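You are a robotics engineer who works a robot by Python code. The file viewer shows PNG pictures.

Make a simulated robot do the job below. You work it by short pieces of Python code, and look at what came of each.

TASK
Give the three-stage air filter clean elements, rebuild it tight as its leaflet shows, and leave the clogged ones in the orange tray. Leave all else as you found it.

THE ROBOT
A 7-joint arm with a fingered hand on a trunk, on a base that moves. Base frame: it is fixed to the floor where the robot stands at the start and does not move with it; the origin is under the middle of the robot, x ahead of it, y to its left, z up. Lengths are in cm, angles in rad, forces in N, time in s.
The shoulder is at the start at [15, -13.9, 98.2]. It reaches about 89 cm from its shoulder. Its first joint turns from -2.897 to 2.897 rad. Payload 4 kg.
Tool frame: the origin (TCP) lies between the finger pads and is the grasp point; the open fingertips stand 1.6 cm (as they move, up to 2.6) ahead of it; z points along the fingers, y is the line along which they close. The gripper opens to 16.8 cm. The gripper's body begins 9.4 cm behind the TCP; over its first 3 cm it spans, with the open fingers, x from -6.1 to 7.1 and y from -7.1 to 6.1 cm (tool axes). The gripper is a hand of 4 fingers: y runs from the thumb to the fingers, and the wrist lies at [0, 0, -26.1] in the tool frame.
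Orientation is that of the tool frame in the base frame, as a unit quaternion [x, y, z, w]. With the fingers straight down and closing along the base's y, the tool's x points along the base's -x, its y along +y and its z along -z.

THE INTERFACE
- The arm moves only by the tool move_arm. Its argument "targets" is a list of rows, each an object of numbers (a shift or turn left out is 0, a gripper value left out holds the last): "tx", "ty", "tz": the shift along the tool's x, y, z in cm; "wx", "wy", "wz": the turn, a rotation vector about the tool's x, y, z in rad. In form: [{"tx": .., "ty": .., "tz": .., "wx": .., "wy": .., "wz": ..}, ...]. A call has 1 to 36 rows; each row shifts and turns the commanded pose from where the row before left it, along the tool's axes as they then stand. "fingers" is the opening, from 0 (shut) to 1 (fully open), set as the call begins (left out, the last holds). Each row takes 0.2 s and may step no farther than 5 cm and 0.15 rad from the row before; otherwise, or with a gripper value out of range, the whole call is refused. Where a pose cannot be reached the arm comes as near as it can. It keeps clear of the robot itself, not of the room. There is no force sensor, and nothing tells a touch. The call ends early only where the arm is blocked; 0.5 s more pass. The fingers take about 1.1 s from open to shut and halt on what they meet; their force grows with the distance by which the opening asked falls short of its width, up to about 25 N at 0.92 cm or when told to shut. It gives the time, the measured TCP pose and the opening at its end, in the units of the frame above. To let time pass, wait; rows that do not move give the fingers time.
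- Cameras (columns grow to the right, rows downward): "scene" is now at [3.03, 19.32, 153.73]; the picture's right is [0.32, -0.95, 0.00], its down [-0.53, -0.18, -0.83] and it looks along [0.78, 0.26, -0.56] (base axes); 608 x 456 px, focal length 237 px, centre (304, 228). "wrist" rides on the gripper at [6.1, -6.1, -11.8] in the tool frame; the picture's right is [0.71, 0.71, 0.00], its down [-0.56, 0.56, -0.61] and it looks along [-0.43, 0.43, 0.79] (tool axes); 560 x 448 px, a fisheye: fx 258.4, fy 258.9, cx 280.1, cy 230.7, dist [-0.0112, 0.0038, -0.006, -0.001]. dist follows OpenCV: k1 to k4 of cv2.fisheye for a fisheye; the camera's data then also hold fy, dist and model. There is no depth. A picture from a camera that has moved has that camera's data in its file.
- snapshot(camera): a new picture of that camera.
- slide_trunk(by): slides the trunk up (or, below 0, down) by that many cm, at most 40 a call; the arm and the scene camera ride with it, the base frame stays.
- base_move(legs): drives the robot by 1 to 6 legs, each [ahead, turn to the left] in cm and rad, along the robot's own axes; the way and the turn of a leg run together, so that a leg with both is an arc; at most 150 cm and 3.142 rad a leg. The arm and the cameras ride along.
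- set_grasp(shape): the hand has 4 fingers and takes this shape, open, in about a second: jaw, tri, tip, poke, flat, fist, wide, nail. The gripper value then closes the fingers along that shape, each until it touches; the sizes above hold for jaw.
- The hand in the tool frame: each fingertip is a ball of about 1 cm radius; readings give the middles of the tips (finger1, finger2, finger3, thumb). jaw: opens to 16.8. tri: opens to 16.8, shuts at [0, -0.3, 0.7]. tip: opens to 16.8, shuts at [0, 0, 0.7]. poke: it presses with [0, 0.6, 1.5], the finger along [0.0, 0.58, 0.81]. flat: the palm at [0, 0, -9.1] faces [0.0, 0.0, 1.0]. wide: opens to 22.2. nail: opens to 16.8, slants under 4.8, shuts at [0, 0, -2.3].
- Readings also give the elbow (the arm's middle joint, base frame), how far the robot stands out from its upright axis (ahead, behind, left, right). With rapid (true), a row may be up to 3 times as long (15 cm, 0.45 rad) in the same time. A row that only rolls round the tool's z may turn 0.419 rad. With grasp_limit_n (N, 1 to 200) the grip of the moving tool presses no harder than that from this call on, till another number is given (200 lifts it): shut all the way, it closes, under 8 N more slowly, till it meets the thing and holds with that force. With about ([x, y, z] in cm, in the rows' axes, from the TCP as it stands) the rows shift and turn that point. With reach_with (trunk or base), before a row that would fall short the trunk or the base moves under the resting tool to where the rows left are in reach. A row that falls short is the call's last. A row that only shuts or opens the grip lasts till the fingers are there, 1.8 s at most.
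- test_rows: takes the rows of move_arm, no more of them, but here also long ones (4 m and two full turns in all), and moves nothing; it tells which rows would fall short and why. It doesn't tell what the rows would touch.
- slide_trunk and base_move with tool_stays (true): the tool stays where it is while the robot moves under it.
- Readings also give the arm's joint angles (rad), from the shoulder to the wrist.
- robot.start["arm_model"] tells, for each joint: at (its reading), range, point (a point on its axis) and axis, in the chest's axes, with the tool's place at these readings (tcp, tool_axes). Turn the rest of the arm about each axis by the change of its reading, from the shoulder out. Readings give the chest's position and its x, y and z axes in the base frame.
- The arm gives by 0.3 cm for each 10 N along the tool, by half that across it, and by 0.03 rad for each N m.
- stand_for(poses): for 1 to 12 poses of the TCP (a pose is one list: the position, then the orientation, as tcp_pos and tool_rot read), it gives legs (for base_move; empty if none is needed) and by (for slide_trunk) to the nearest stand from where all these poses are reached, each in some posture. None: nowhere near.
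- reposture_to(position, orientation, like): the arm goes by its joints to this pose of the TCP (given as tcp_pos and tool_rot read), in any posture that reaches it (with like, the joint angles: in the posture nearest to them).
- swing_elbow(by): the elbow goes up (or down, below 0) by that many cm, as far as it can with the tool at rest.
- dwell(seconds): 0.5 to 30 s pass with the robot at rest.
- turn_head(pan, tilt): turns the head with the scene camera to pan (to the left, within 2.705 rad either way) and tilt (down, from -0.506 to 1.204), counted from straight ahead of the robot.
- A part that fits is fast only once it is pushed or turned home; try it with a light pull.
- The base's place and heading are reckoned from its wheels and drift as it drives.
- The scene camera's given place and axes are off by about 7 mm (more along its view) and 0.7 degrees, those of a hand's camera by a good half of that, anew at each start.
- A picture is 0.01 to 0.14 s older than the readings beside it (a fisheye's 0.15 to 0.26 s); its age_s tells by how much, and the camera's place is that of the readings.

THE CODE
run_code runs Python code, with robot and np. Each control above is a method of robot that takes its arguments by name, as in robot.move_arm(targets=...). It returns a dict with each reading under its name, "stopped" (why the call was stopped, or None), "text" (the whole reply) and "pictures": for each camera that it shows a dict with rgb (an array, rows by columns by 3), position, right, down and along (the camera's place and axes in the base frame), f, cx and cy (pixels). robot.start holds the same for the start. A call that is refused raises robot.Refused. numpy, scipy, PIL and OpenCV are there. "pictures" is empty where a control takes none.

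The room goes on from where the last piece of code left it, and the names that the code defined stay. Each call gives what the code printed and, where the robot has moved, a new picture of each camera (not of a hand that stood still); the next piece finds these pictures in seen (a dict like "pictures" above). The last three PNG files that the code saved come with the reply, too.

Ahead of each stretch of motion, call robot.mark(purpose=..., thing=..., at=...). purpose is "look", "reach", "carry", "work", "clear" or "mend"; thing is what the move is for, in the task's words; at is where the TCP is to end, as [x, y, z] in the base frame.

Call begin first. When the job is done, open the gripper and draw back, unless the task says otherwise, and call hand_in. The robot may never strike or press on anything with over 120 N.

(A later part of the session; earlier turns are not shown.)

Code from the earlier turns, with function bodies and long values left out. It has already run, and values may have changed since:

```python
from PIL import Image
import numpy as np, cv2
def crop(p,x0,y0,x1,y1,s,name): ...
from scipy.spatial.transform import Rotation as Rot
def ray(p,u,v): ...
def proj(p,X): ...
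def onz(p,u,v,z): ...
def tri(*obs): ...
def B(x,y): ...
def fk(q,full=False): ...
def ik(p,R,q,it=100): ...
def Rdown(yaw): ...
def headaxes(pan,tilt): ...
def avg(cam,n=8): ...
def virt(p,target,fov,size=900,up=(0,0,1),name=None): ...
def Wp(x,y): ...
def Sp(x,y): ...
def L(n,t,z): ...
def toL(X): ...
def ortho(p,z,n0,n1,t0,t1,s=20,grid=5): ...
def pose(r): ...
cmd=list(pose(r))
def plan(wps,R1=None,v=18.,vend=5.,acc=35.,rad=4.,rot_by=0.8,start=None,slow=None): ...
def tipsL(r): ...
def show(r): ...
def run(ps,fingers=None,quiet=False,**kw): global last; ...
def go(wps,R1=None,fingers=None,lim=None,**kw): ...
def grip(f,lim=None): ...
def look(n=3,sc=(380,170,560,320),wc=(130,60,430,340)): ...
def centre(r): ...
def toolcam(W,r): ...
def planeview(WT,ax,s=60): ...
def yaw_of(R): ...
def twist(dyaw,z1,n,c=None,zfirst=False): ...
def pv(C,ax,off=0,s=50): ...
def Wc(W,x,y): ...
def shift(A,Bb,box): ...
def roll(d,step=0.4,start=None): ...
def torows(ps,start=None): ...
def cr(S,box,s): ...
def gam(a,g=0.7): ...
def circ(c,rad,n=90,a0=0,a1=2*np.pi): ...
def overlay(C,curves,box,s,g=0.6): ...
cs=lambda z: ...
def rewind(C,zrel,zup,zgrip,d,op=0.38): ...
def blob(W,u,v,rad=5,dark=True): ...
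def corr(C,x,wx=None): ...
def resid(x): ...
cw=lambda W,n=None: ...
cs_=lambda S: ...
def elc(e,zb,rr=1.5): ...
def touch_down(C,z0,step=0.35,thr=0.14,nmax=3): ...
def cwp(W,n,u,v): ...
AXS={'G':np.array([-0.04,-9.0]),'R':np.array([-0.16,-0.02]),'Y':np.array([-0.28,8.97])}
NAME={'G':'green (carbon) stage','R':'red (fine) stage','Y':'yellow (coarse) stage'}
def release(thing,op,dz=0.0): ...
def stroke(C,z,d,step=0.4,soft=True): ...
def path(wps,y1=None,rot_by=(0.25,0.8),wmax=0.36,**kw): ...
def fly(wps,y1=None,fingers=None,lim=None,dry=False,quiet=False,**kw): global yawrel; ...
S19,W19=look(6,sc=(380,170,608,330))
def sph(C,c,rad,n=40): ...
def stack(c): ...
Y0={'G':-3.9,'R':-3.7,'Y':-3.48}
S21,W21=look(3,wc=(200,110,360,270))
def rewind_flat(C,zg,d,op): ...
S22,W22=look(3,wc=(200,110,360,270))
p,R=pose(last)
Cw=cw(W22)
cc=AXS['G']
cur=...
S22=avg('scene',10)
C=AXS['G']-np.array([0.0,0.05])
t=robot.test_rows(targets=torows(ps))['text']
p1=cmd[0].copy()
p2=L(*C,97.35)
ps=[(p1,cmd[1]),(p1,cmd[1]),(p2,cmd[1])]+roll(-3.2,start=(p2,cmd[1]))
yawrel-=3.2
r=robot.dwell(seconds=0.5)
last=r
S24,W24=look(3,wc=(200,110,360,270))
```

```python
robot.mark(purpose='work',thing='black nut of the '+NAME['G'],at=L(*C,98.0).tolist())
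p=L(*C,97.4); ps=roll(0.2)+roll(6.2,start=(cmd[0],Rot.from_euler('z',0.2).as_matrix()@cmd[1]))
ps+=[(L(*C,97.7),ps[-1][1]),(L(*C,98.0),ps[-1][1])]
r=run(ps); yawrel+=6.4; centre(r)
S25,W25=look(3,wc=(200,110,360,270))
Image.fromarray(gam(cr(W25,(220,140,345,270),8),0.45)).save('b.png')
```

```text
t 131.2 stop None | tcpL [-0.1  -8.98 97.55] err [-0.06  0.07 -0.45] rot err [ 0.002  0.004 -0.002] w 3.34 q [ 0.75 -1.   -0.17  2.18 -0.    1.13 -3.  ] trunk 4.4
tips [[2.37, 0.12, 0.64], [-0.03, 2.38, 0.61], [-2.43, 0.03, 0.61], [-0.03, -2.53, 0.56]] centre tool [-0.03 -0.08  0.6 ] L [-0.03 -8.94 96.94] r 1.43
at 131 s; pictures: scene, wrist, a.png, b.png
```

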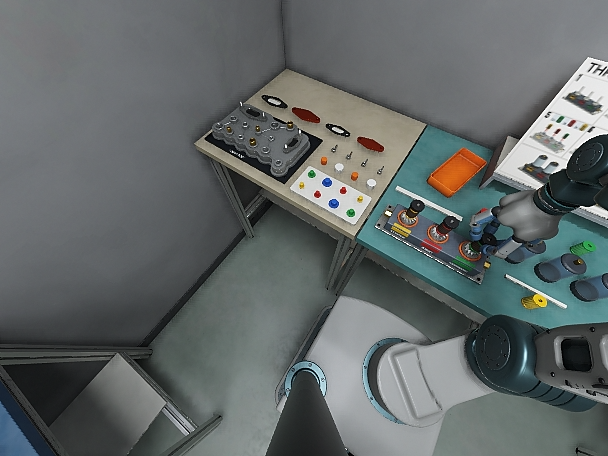

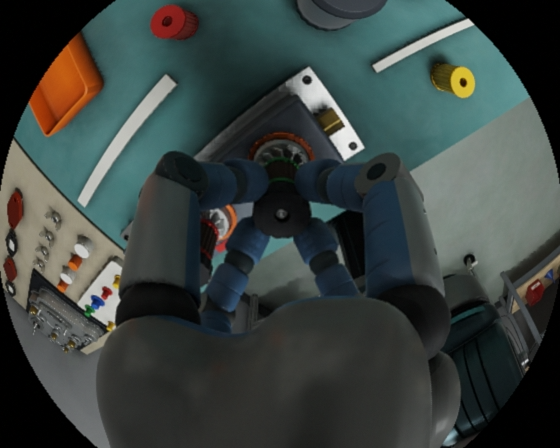

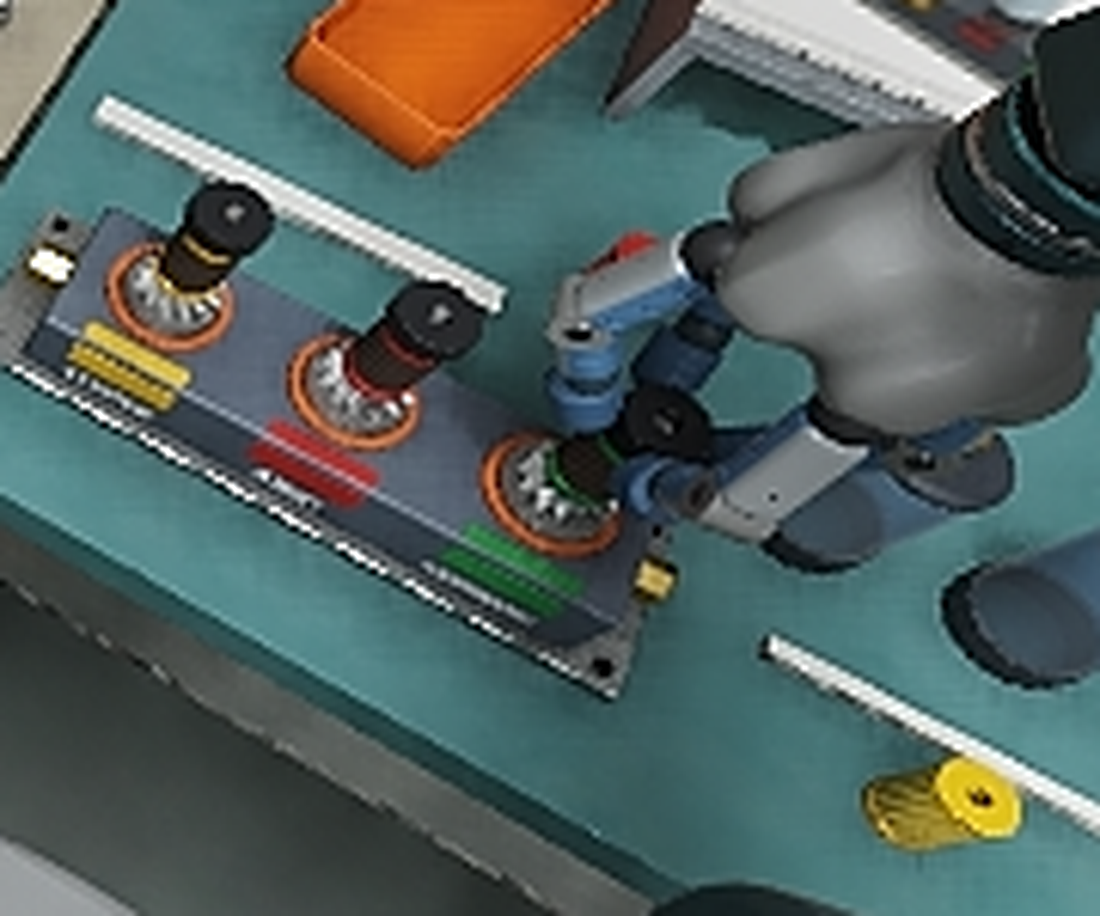

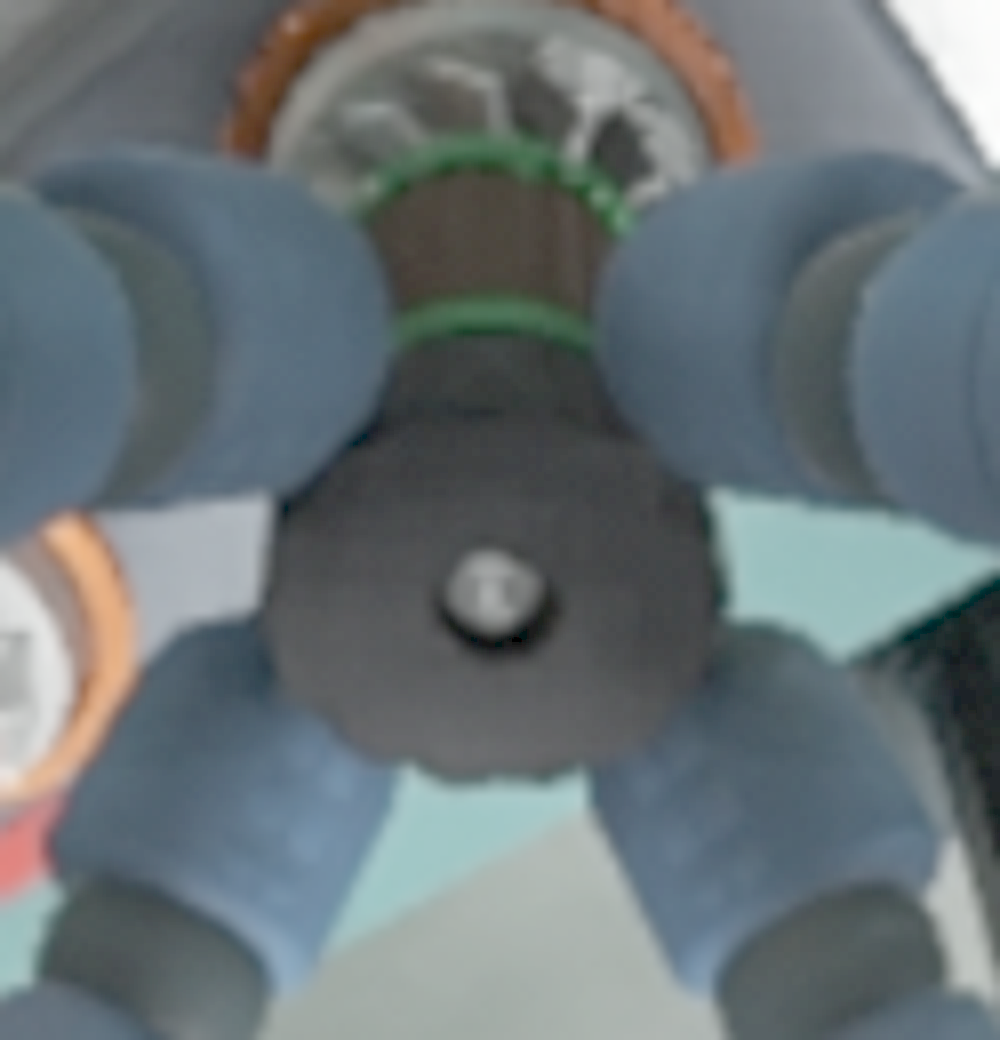

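```python
def rewind_flat(C,zg,d,op,lim=None):
    p=L(*C,zg); ps=[(p,cmd[1]),(p,cmd[1])]+roll(d,start=(p,cmd[1]))
    t=robot.test_rows(targets=torows(ps))['text']; assert t.startswith('every'),t
    run(ps,op,quiet=True)
    return grip(0.0,lim)
r=rewind_flat(C,97.5,-6.4,0.27); yawrel-=6.4; centre(r); zg=r['tcp_pos'][2]
pz=L(*C,98.0)
for k in range(4):
    ps=([(pz,cmd[1])] if k==0 else [])+roll(1.6,step=0.4,start=(pz,cmd[1]))
    r=run(ps); yawrel+=1.6
    if r['tcp_pos'][2]-zg>0.38: break
centre(r); print(k)
S26,W26=look(3,wc=(200,110,360,270))
Image.fromarray(gam(cr(W26,(220,140,345,270),8),0.45)).save('b.png')
```

```text
t 136.4 stop None | tcpL [ 0.02 -8.9  97.53] err [0.06 0.15 0.03] rot err [-0.002 -0.004 -0.005] w 2.96 q [-0.16  0.49 -0.32  2.32 -0.    1.14  2.83] trunk 4.4
tips [[2.44, 0.08, 0.71], [-0.03, 2.55, 0.74], [-2.51, -0.04, 0.67], [0.02, -2.37, 0.74]] centre tool [-0.04  0.09  0.72] L [-0.07 -8.87 96.81] r 1.47
t 137.7 stop None | tcpL [-0.03 -8.89 97.77] err [ 0.01  0.16 -0.23] rot err [-0.001 -0.004 -0.004] w 3.02 q [ 0.09  0.05 -0.37  2.35 -0.    1.16  1.41] trunk 4.4
t 139.4 stop None | tcpL [-0.01 -9.08 98.05] err [ 0.03 -0.03  0.05] rot err [-0.    -0.003 -0.011] w 3.06 q [ 0.35 -0.4  -0.34  2.32 -0.    1.16  0.01] trunk 4.4
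tips [[2.4, 0.02, 0.62], [0.0, 2.52, 0.75], [-2.26, 0.03, 0.69], [-0.01, -2.48, 0.72]] centre tool [0.07 0.02 0.7 ] L [ 0.   -9.01 97.36] r 1.42
1
at 139 s; pictures: scene, wrist, a.png, b.png
```

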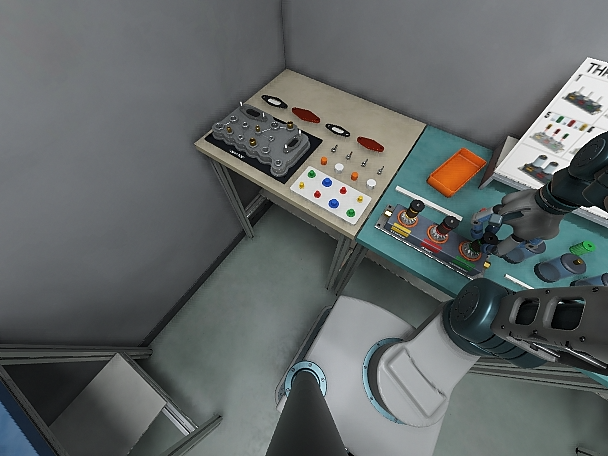

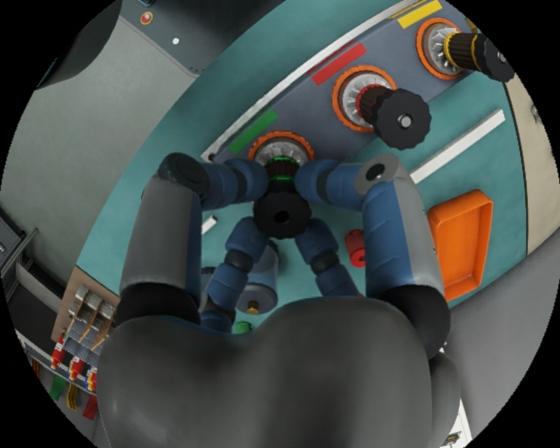

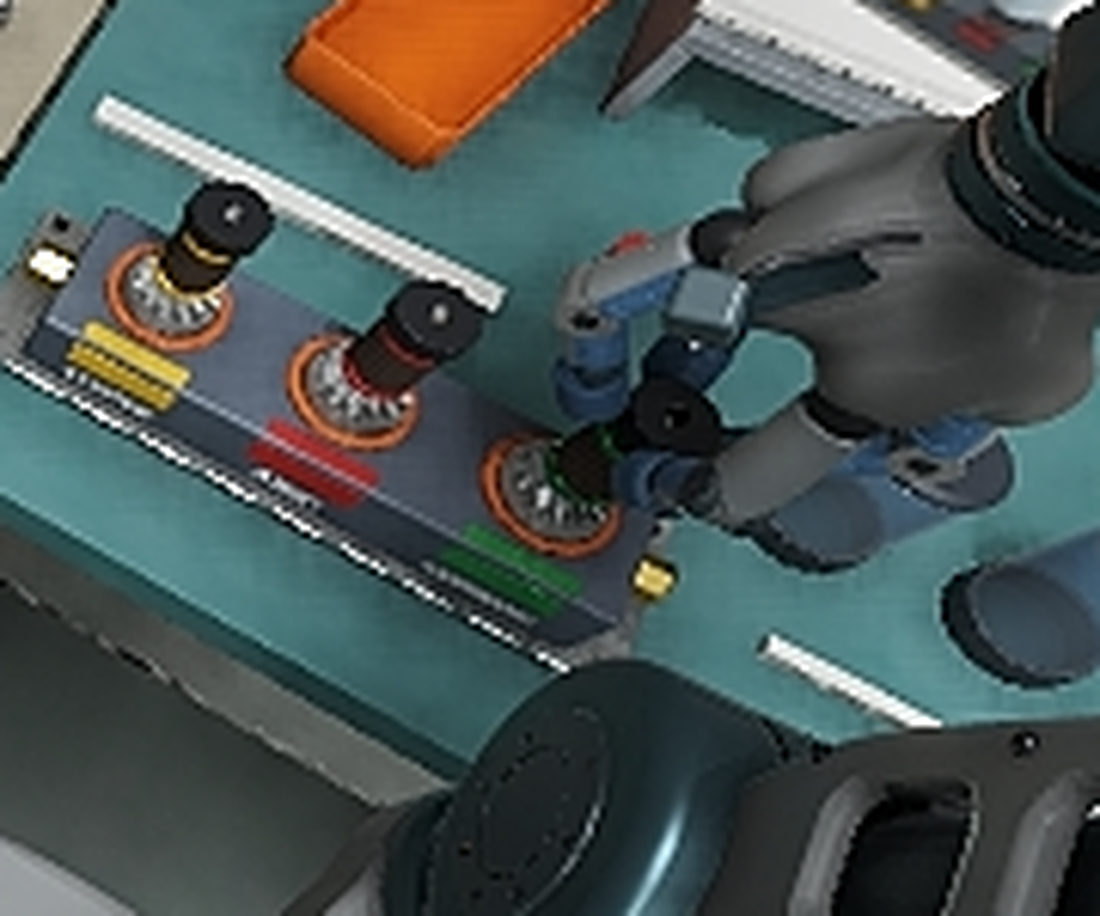

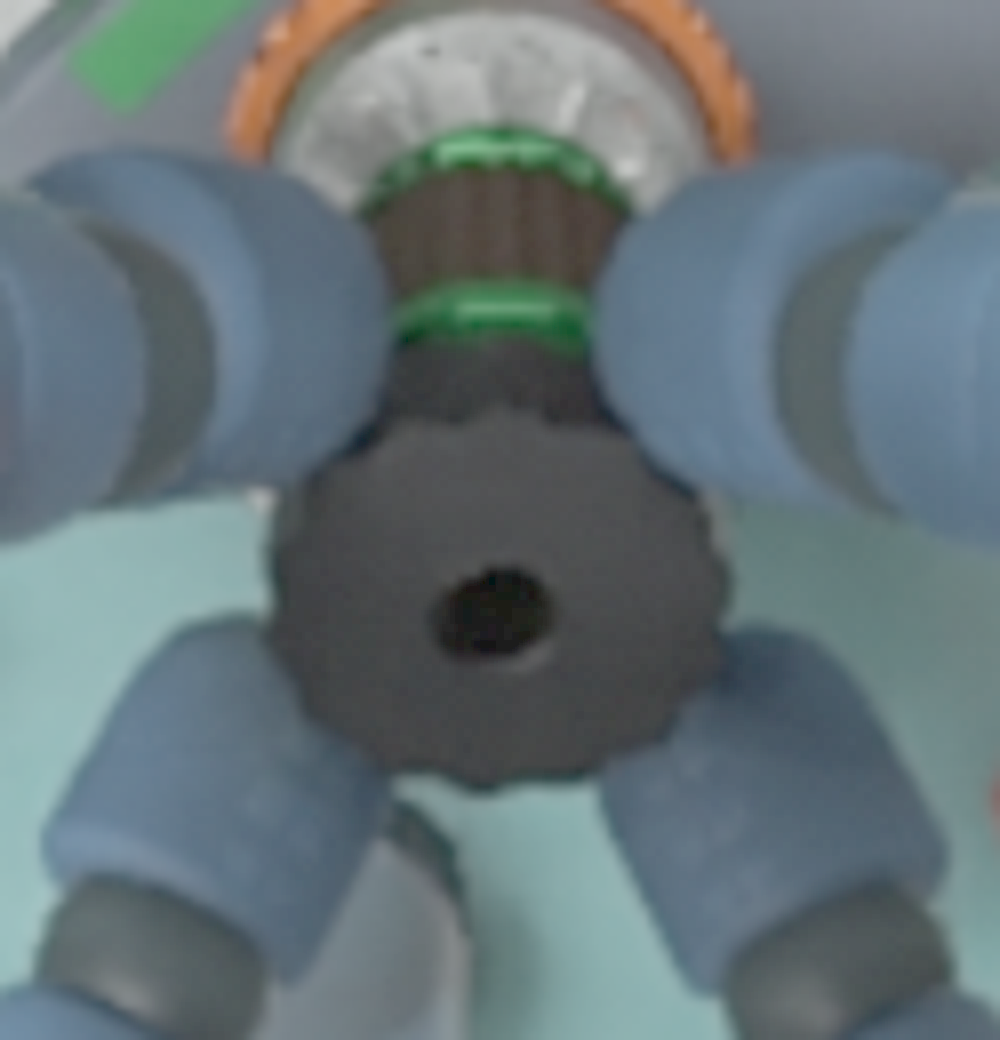

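```python
PN={'G':np.array([12.26,-1.5]),'R':np.array([12.19,5.4]),'Y':np.array([12.12,12.3])}
robot.mark(purpose='carry',thing='black nut of the '+NAME['G'],at=L(*PN['G'],87.0).tolist())
r=fly([L(*C,101.5),L(*PN['G'],100),L(*PN['G'],87.15)],-np.pi,v=18,rad=[1.5,5],rot_by=(0.15,0.68),slow=(1,1.0,3.5),vend=3)
centre(r)
S27,W27=look(3,wc=(200,110,360,270))
Image.fromarray(gam(cr(W27,(200,110,360,270),7),0.55)).save('b.png')
```

```text
t 143.1 stop None | tcpL [12.4  -1.42 87.18] err [0.14 0.08 0.03] rot err [ 0.002 -0.001 -0.013] w 2.94 q [-0.17  0.17  0.29  2.04  0.    0.81  2.39] trunk 4.4
tips [[2.4, 0.02, 0.62], [0.01, 2.61, 0.69], [-2.26, 0.03, 0.69], [-0.01, -2.48, 0.72]] centre tool [0.07 0.07 0.68] L [12.4  -1.52 86.5 ] r 1.44
at 143 s; pictures: scene, wrist, a.png, b.png
```

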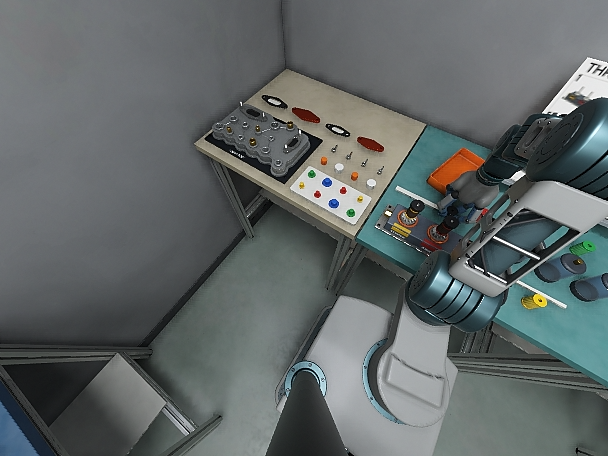

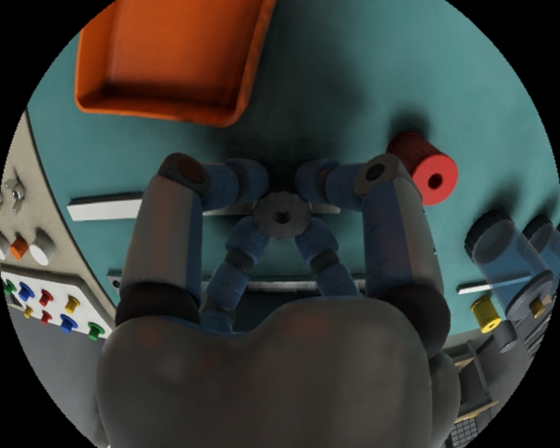

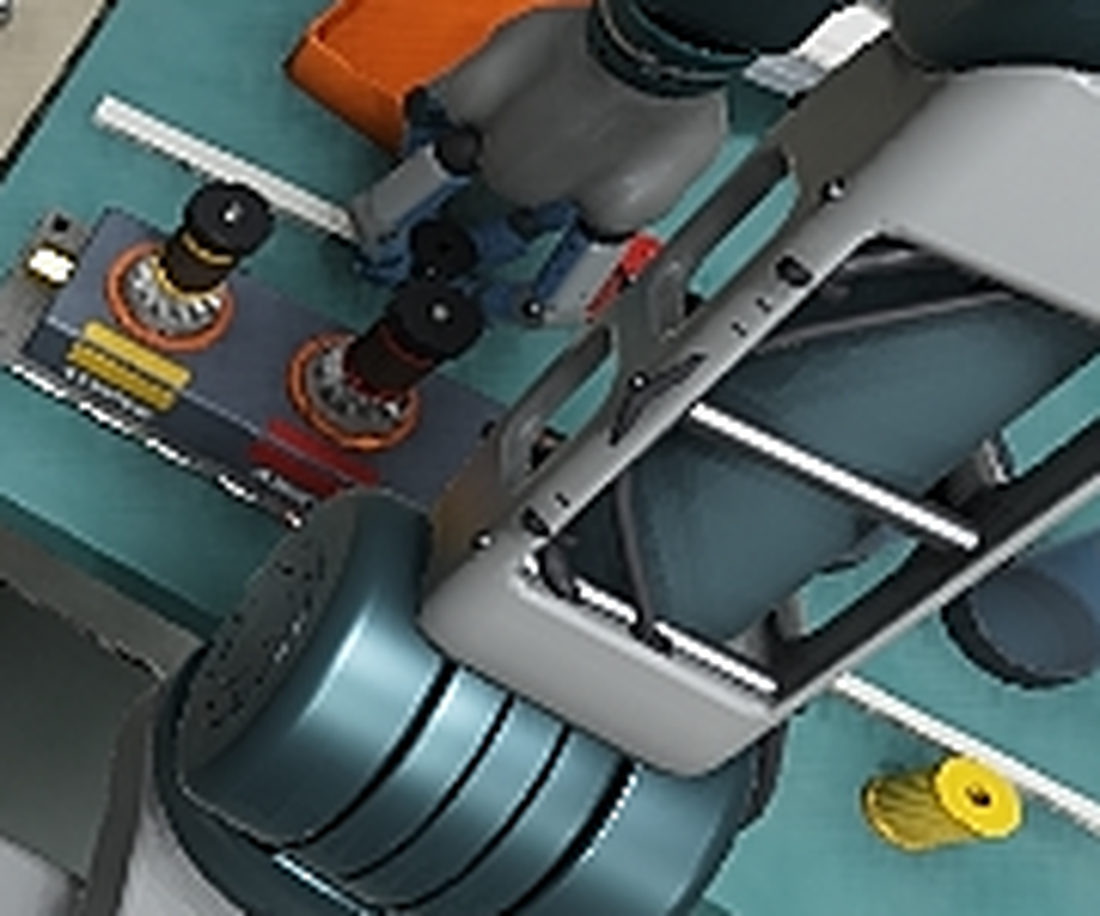

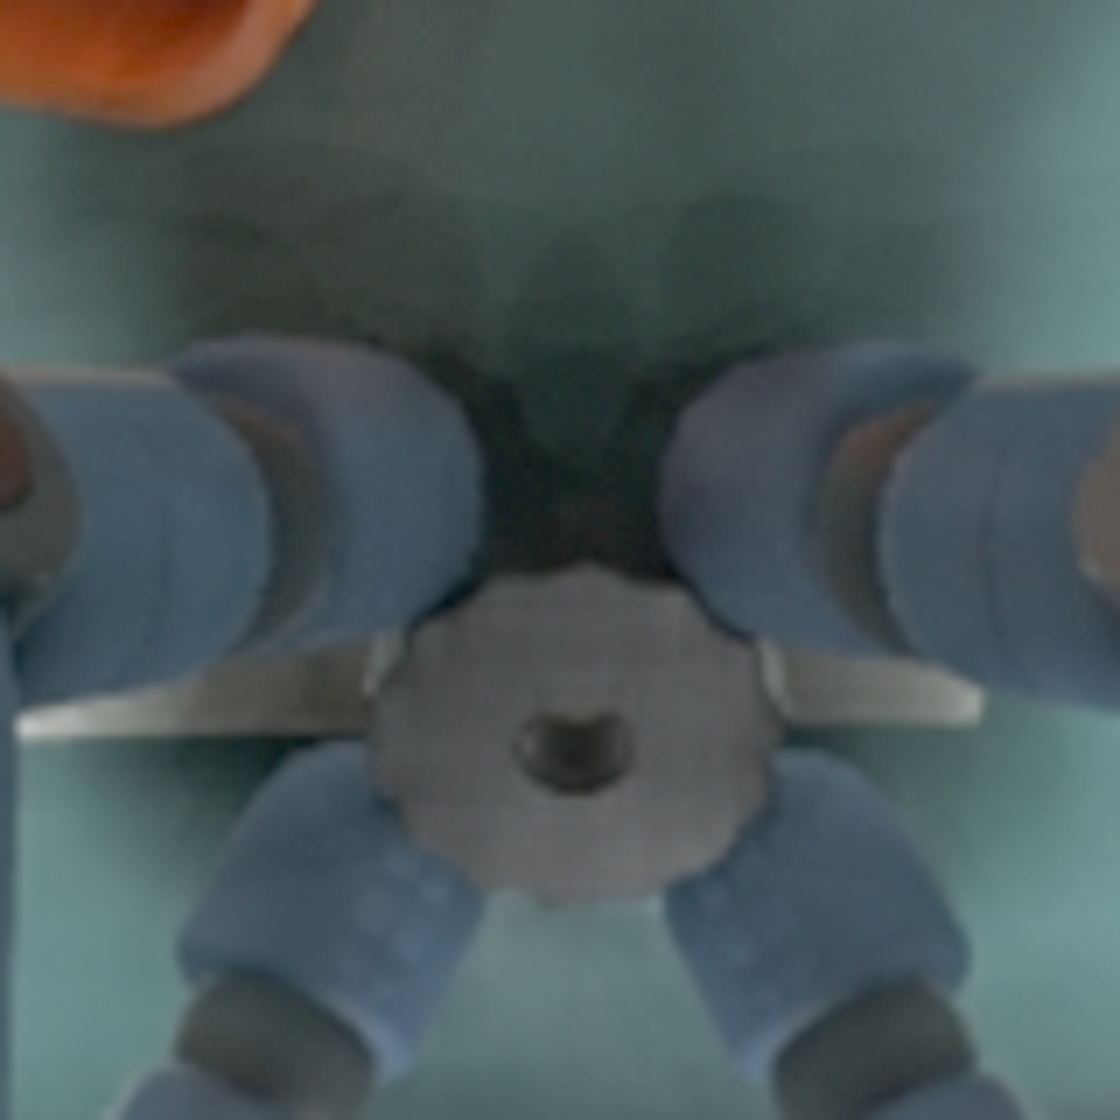

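```python
r=touch_down(PN['G']-[0.1,0],87.15,step=0.25,thr=0.16,nmax=2); centre(r)
S28,W28=look(3,wc=(200,110,360,270))
Image.fromarray(gam(cr(W28,(200,110,360,270),7),0.55)).save('b.png')
```

```text
t 143.5 stop None | tcpL [12.26 -1.44 86.89] err [ 0.1   0.06 -0.01] rot err [ 0.002 -0.001 -0.013] w 2.94 q [-0.17  0.17  0.29  2.05  0.    0.8   2.39] trunk 4.4
t 144.2 stop None | tcpL [12.3  -1.52 86.84] err [ 0.14 -0.02  0.19] rot err [ 0.003 -0.002 -0.01 ] w 2.98 q [-0.17  0.17  0.29  2.05  0.    0.8   2.39] trunk 4.4
tips [[2.4, 0.02, 0.62], [0.0, 2.46, 0.74], [-2.26, 0.03, 0.69], [-0.01, -2.48, 0.72]] centre tool [ 0.07 -0.01  0.69] L [12.35 -1.56 86.15] r 1.4
at 144 s; pictures: scene, wrist, a.png, b.png
```

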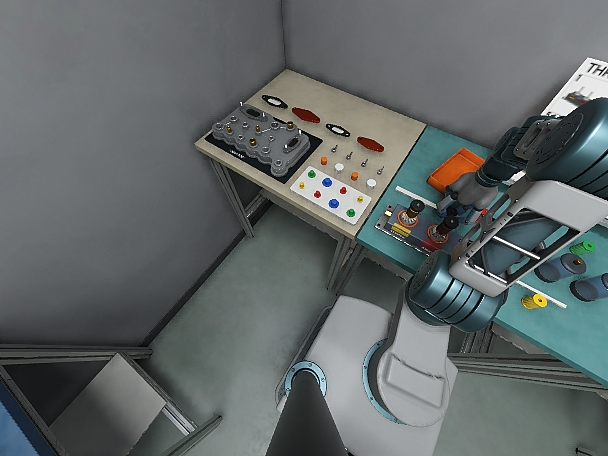

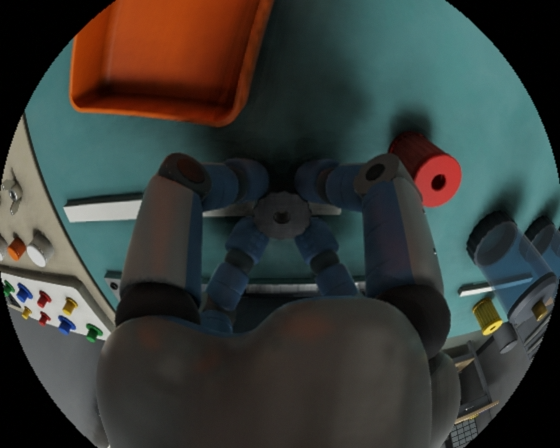

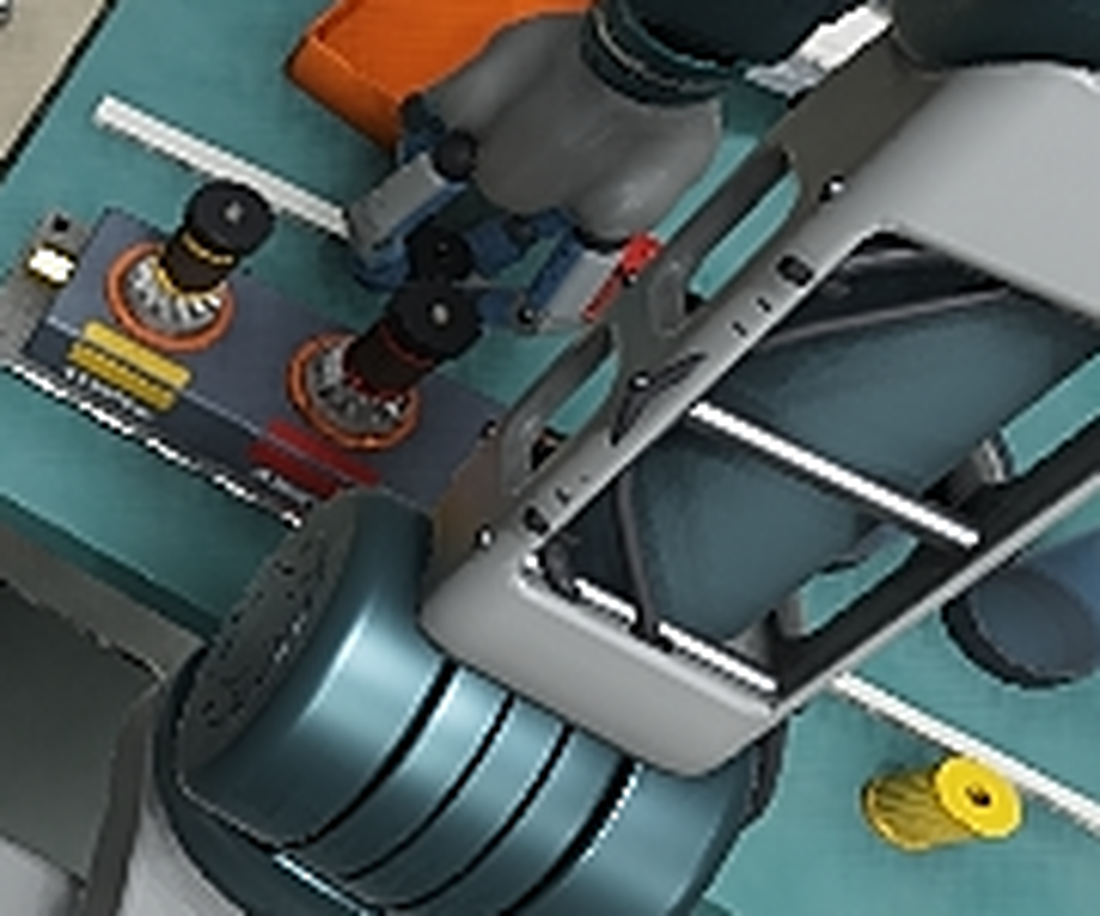

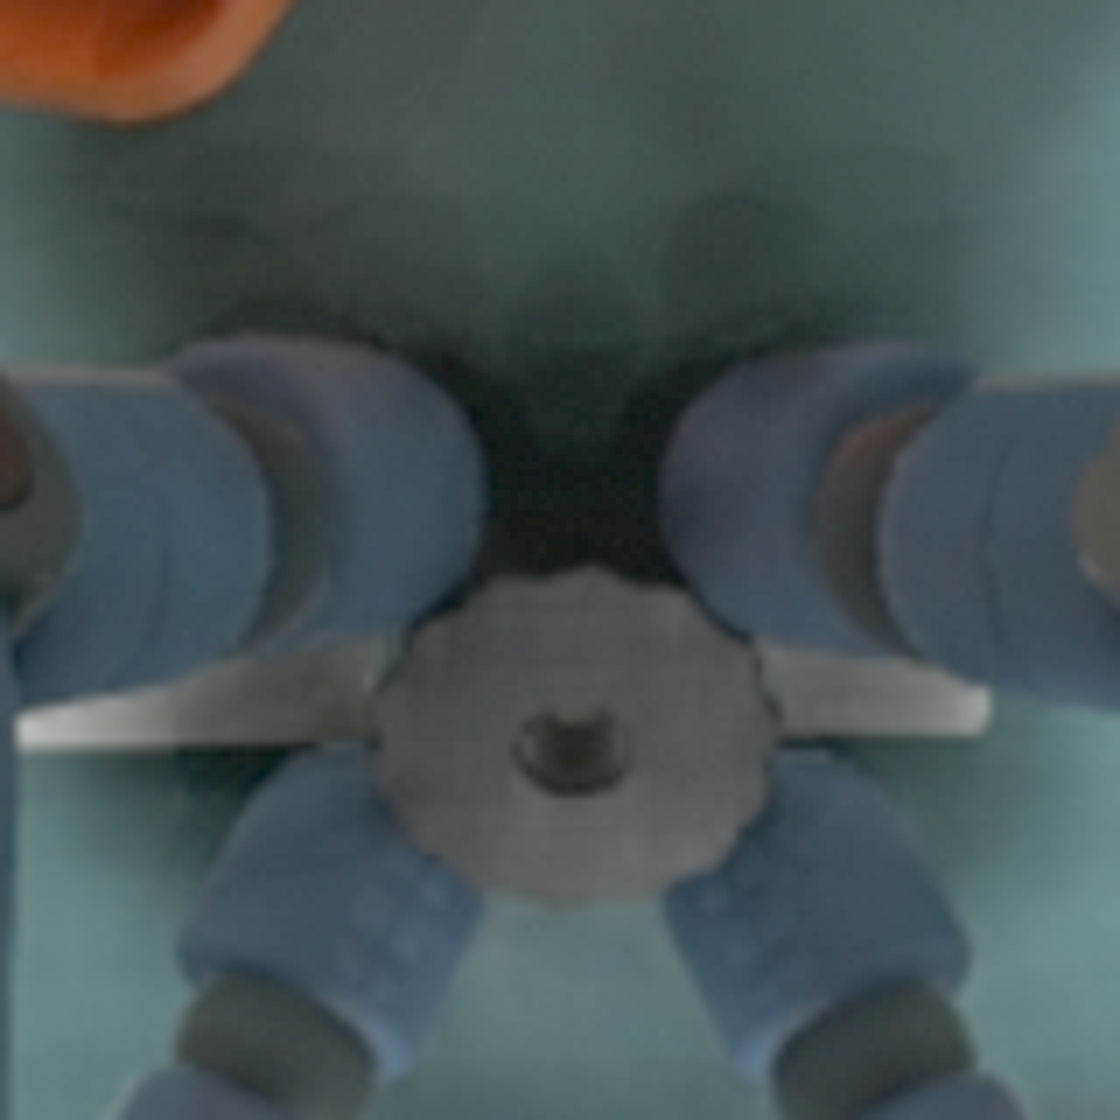

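```python
release('black nut of the '+NAME['G'],0.28,0.25)
C=AXS['R']-np.array([0.05,0.0]); ZN=97.25
robot.mark(purpose='reach',thing='black nut of the '+NAME['R'],at=L(*C,ZN).tolist())
r=fly([L(*PN['G'],101.5),L(*C,101.5),L(*C,ZN)],Y0['R'],v=20,rad=[5,3],rot_by=(0.3,0.8),vend=4,slow=(0.8,1.5,5))
robot.mark(purpose='work',thing='black nut of the '+NAME['R'],at=L(*C,98.0).tolist())
r=grip(0.0,9); centre(r)
S29,W29=look(3,wc=(200,110,360,270))
Image.fromarray(gam(cr(W29,(100,0,380,280),4),0.55)).save('b.png')
```

```text
t 147.8 stop None | tcpL [-0.25  0.1  97.28] err [-0.04  0.12  0.03] rot err [-0.    -0.003 -0.008] w 4.61 q [-0.38  0.46 -0.32  2.33 -0.    1.13  2.88] trunk 4.4
t 148.9 stop None | tcpL [-0.21  0.12 97.27] err [0.   0.14 0.02] rot err [-0.002 -0.004 -0.008] w 2.99 q [-0.38  0.46 -0.32  2.33  0.    1.13  2.88] trunk 4.4
tips [[2.57, 0.03, 0.58], [-0.09, 2.39, 0.66], [-2.41, -0.04, 0.64], [-0.01, -2.51, 0.67]] centre tool [ 0.08 -0.06  0.64] L [-0.13  0.05 96.63] r 1.47
at 149 s; pictures: scene, wrist, a.png, b.png
```

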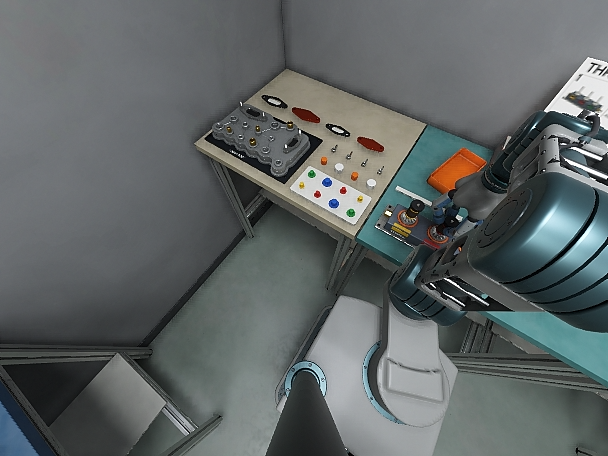

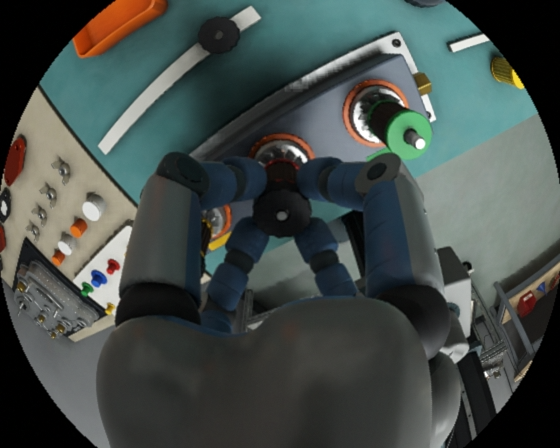

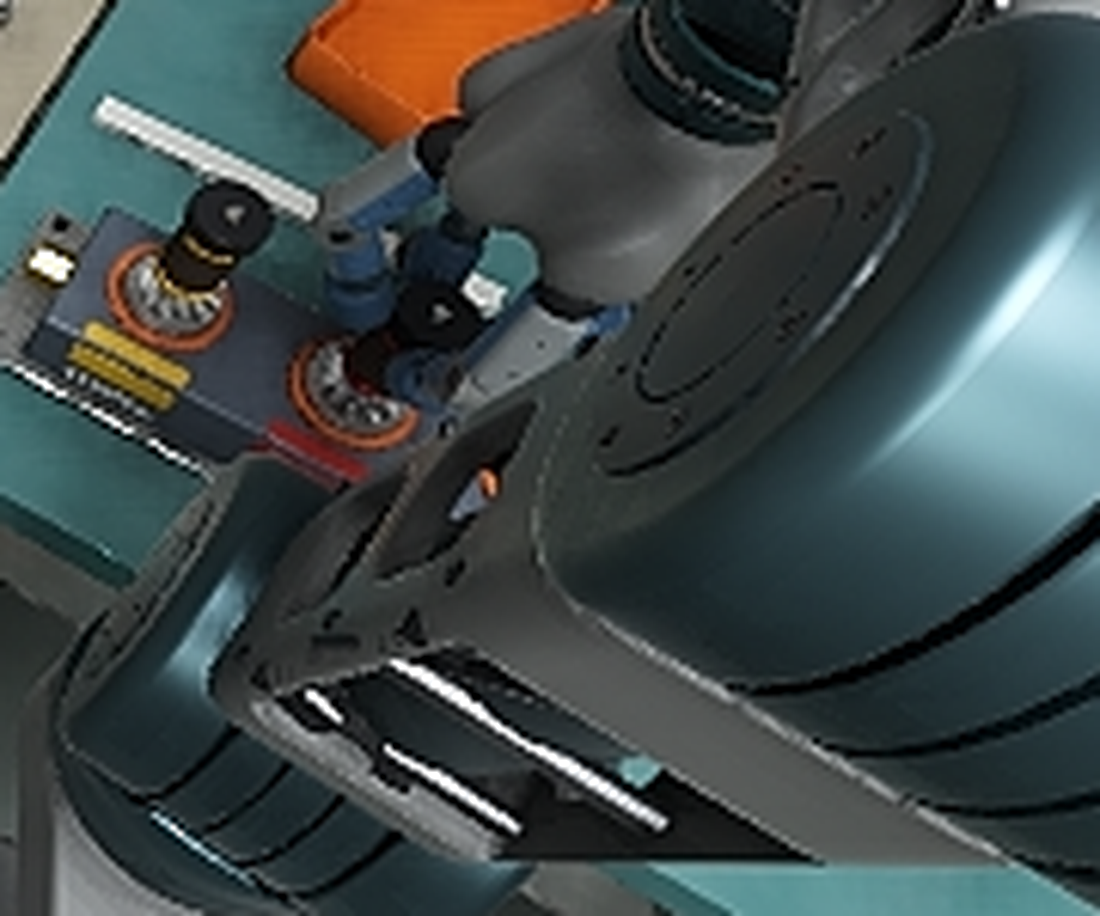

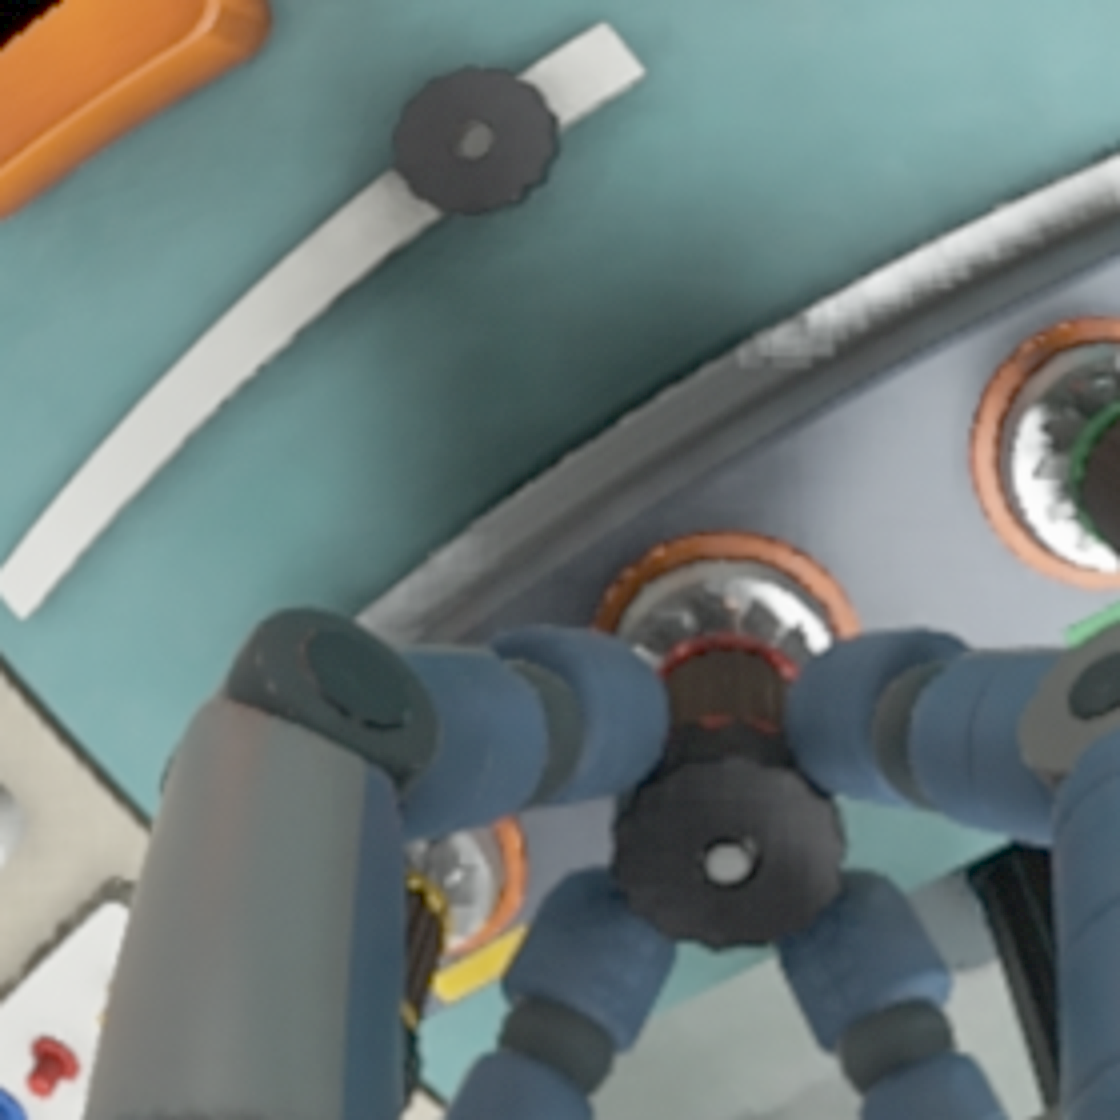

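```python
r=stroke(C,97.3,6.42); yawrel+=6.42; centre(r)
S30,W30=look(3,wc=(200,110,360,270))
Image.fromarray(np.hstack([gam(cr(W,(245,165,320,245),9),0.45) for W in (W29,W30)])).save('b.png')
```

```text
t 153.0 stop None | tcpL [-0.21  0.14 97.37] err [0.   0.16 0.07] rot err [ 0.001 -0.004 -0.003] w 2.98 q [ 0.52 -1.01 -0.15  2.18  0.    1.12 -2.98] trunk 4.4
tips [[2.57, 0.03, 0.58], [-0.09, 2.39, 0.66], [-2.41, -0.04, 0.64], [-0.01, -2.51, 0.67]] centre tool [ 0.08 -0.06  0.64] L [-0.13  0.09 96.73] r 1.47
at 153 s; pictures: scene, wrist, a.png, b.png
```

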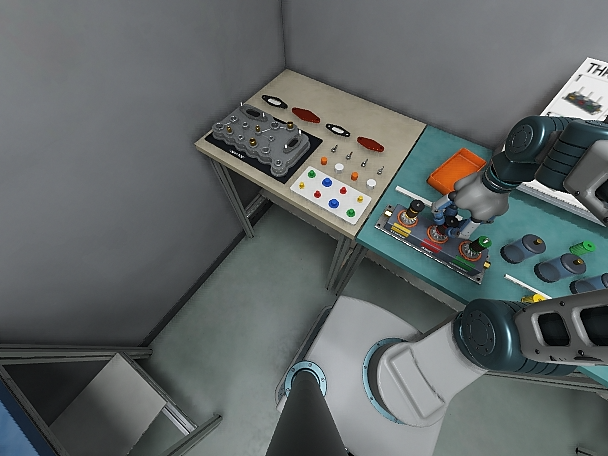

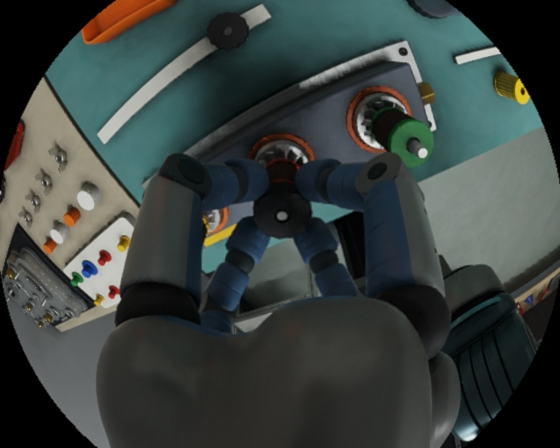

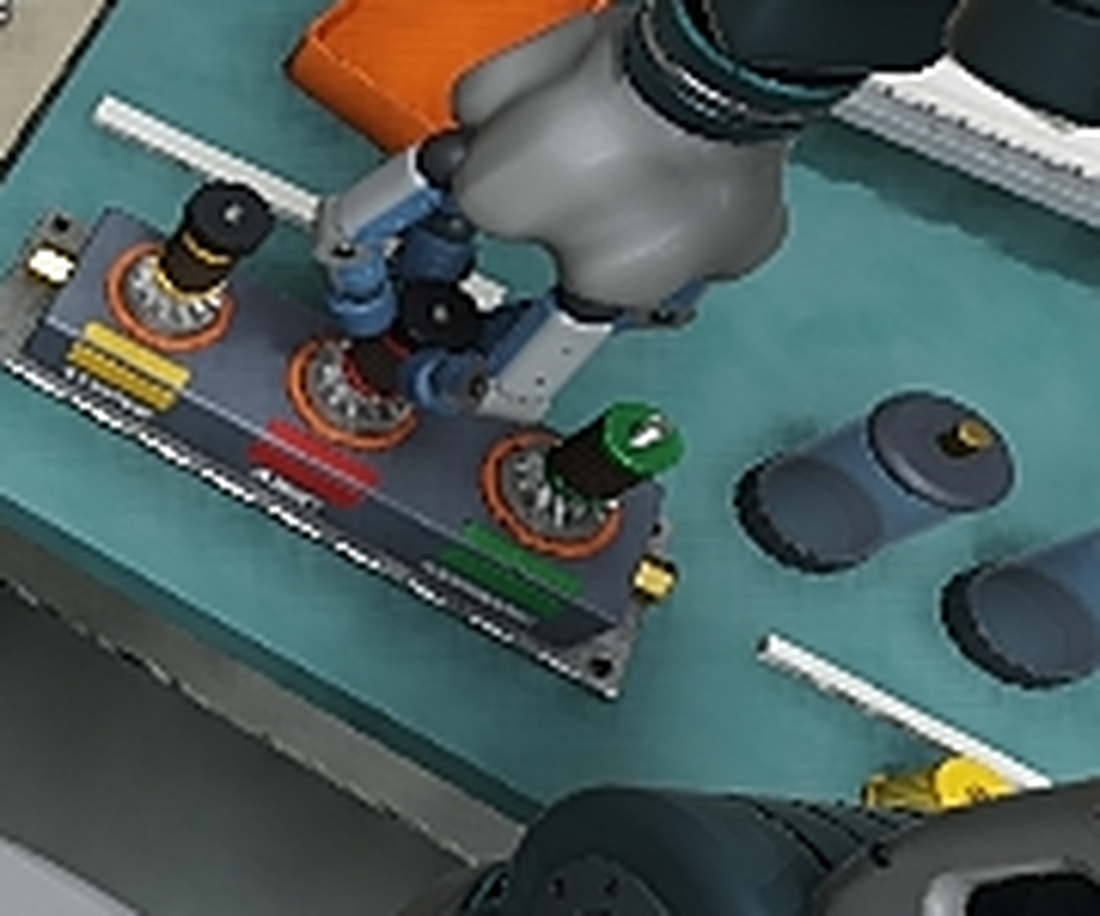

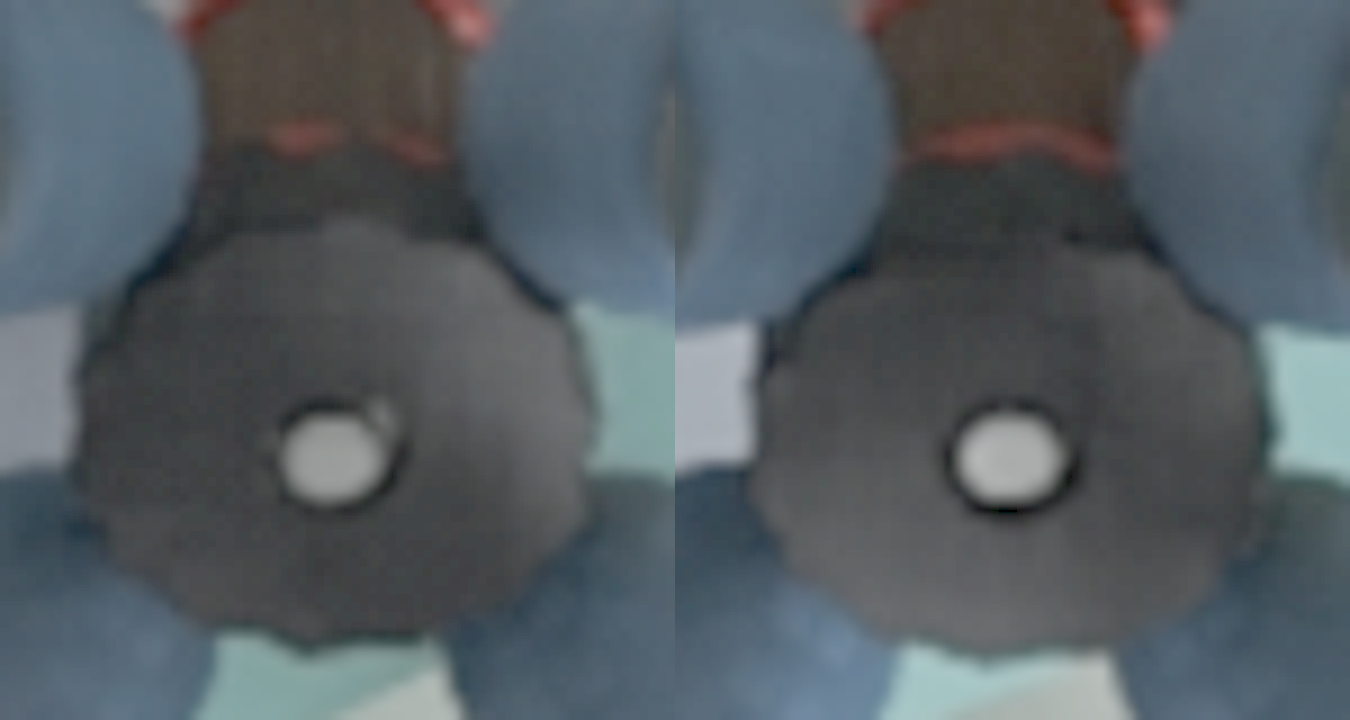

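```python
C=AXS['R']-np.array([0.0,0.05])
r=rewind_flat(C,97.35,-6.42,0.27); centre(r)
r=stroke(C,97.42,6.42)
r=rewind_flat(C,97.45,-6.42,0.27); centre(r); zg=r['tcp_pos'][2]
r=stroke(C,97.95,6.42); centre(r); print('rise',r['tcp_pos'][2]-zg)
S31,W31=look(3,wc=(200,110,360,270))
Image.fromarray(gam(cr(W31,(220,140,345,270),8),0.45)).save('b.png')
```

```text
t 159.1 stop None | tcpL [-0.05  0.12 97.27] err [ 0.11  0.19 -0.08] rot err [ 0.001 -0.004 -0.008] w 3.36 q [-0.38  0.45 -0.32  2.33 -0.    1.13  2.88] trunk 4.4
tips [[2.51, 0.02, 0.54], [-0.01, 2.55, 0.56], [-2.51, 0.02, 0.65], [0.02, -2.44, 0.6]] centre tool [-0.    0.05  0.59] L [-0.1   0.11 96.68] r 1.5
t 163.2 stop None | tcpL [-0.06  0.03 97.27] err [ 0.1   0.1  -0.15] rot err [ 0.001 -0.004 -0.007] w 3.42 q [ 0.53 -1.02 -0.15  2.17  0.    1.12 -2.98] trunk 4.4
t 169.2 stop None | tcpL [-0.09  0.06 97.3 ] err [ 0.07  0.13 -0.15] rot err [ 0.001 -0.004 -0.01 ] w 3.17 q [-0.37  0.45 -0.32  2.33 -0.    1.13  2.89] trunk 4.4
tips [[2.53, 0.01, 0.64], [0.03, 2.44, 0.74], [-2.39, 0.0, 0.72], [0.02, -2.36, 0.58]] centre tool [0.07 0.04 0.67] L [-0.11 -0.02 96.63] r 1.43
t 173.3 stop None | tcpL [-0.11  0.   97.93] err [ 0.05  0.07 -0.02] rot err [ 0.001 -0.004 -0.005] w 3.2 q [ 0.53 -1.02 -0.16  2.15 -0.    1.14 -2.98] trunk 4.4
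tips [[2.53, 0.01, 0.64], [-0.03, 2.41, 0.61], [-2.58, 0.02, 0.57], [0.02, -2.36, 0.58]] centre tool [-0.03  0.02  0.6 ] L [-0.14  0.02 97.33] r 1.47
rise 0.6300000000000097
at 173 s; pictures: scene, wrist, a.png, b.png
```

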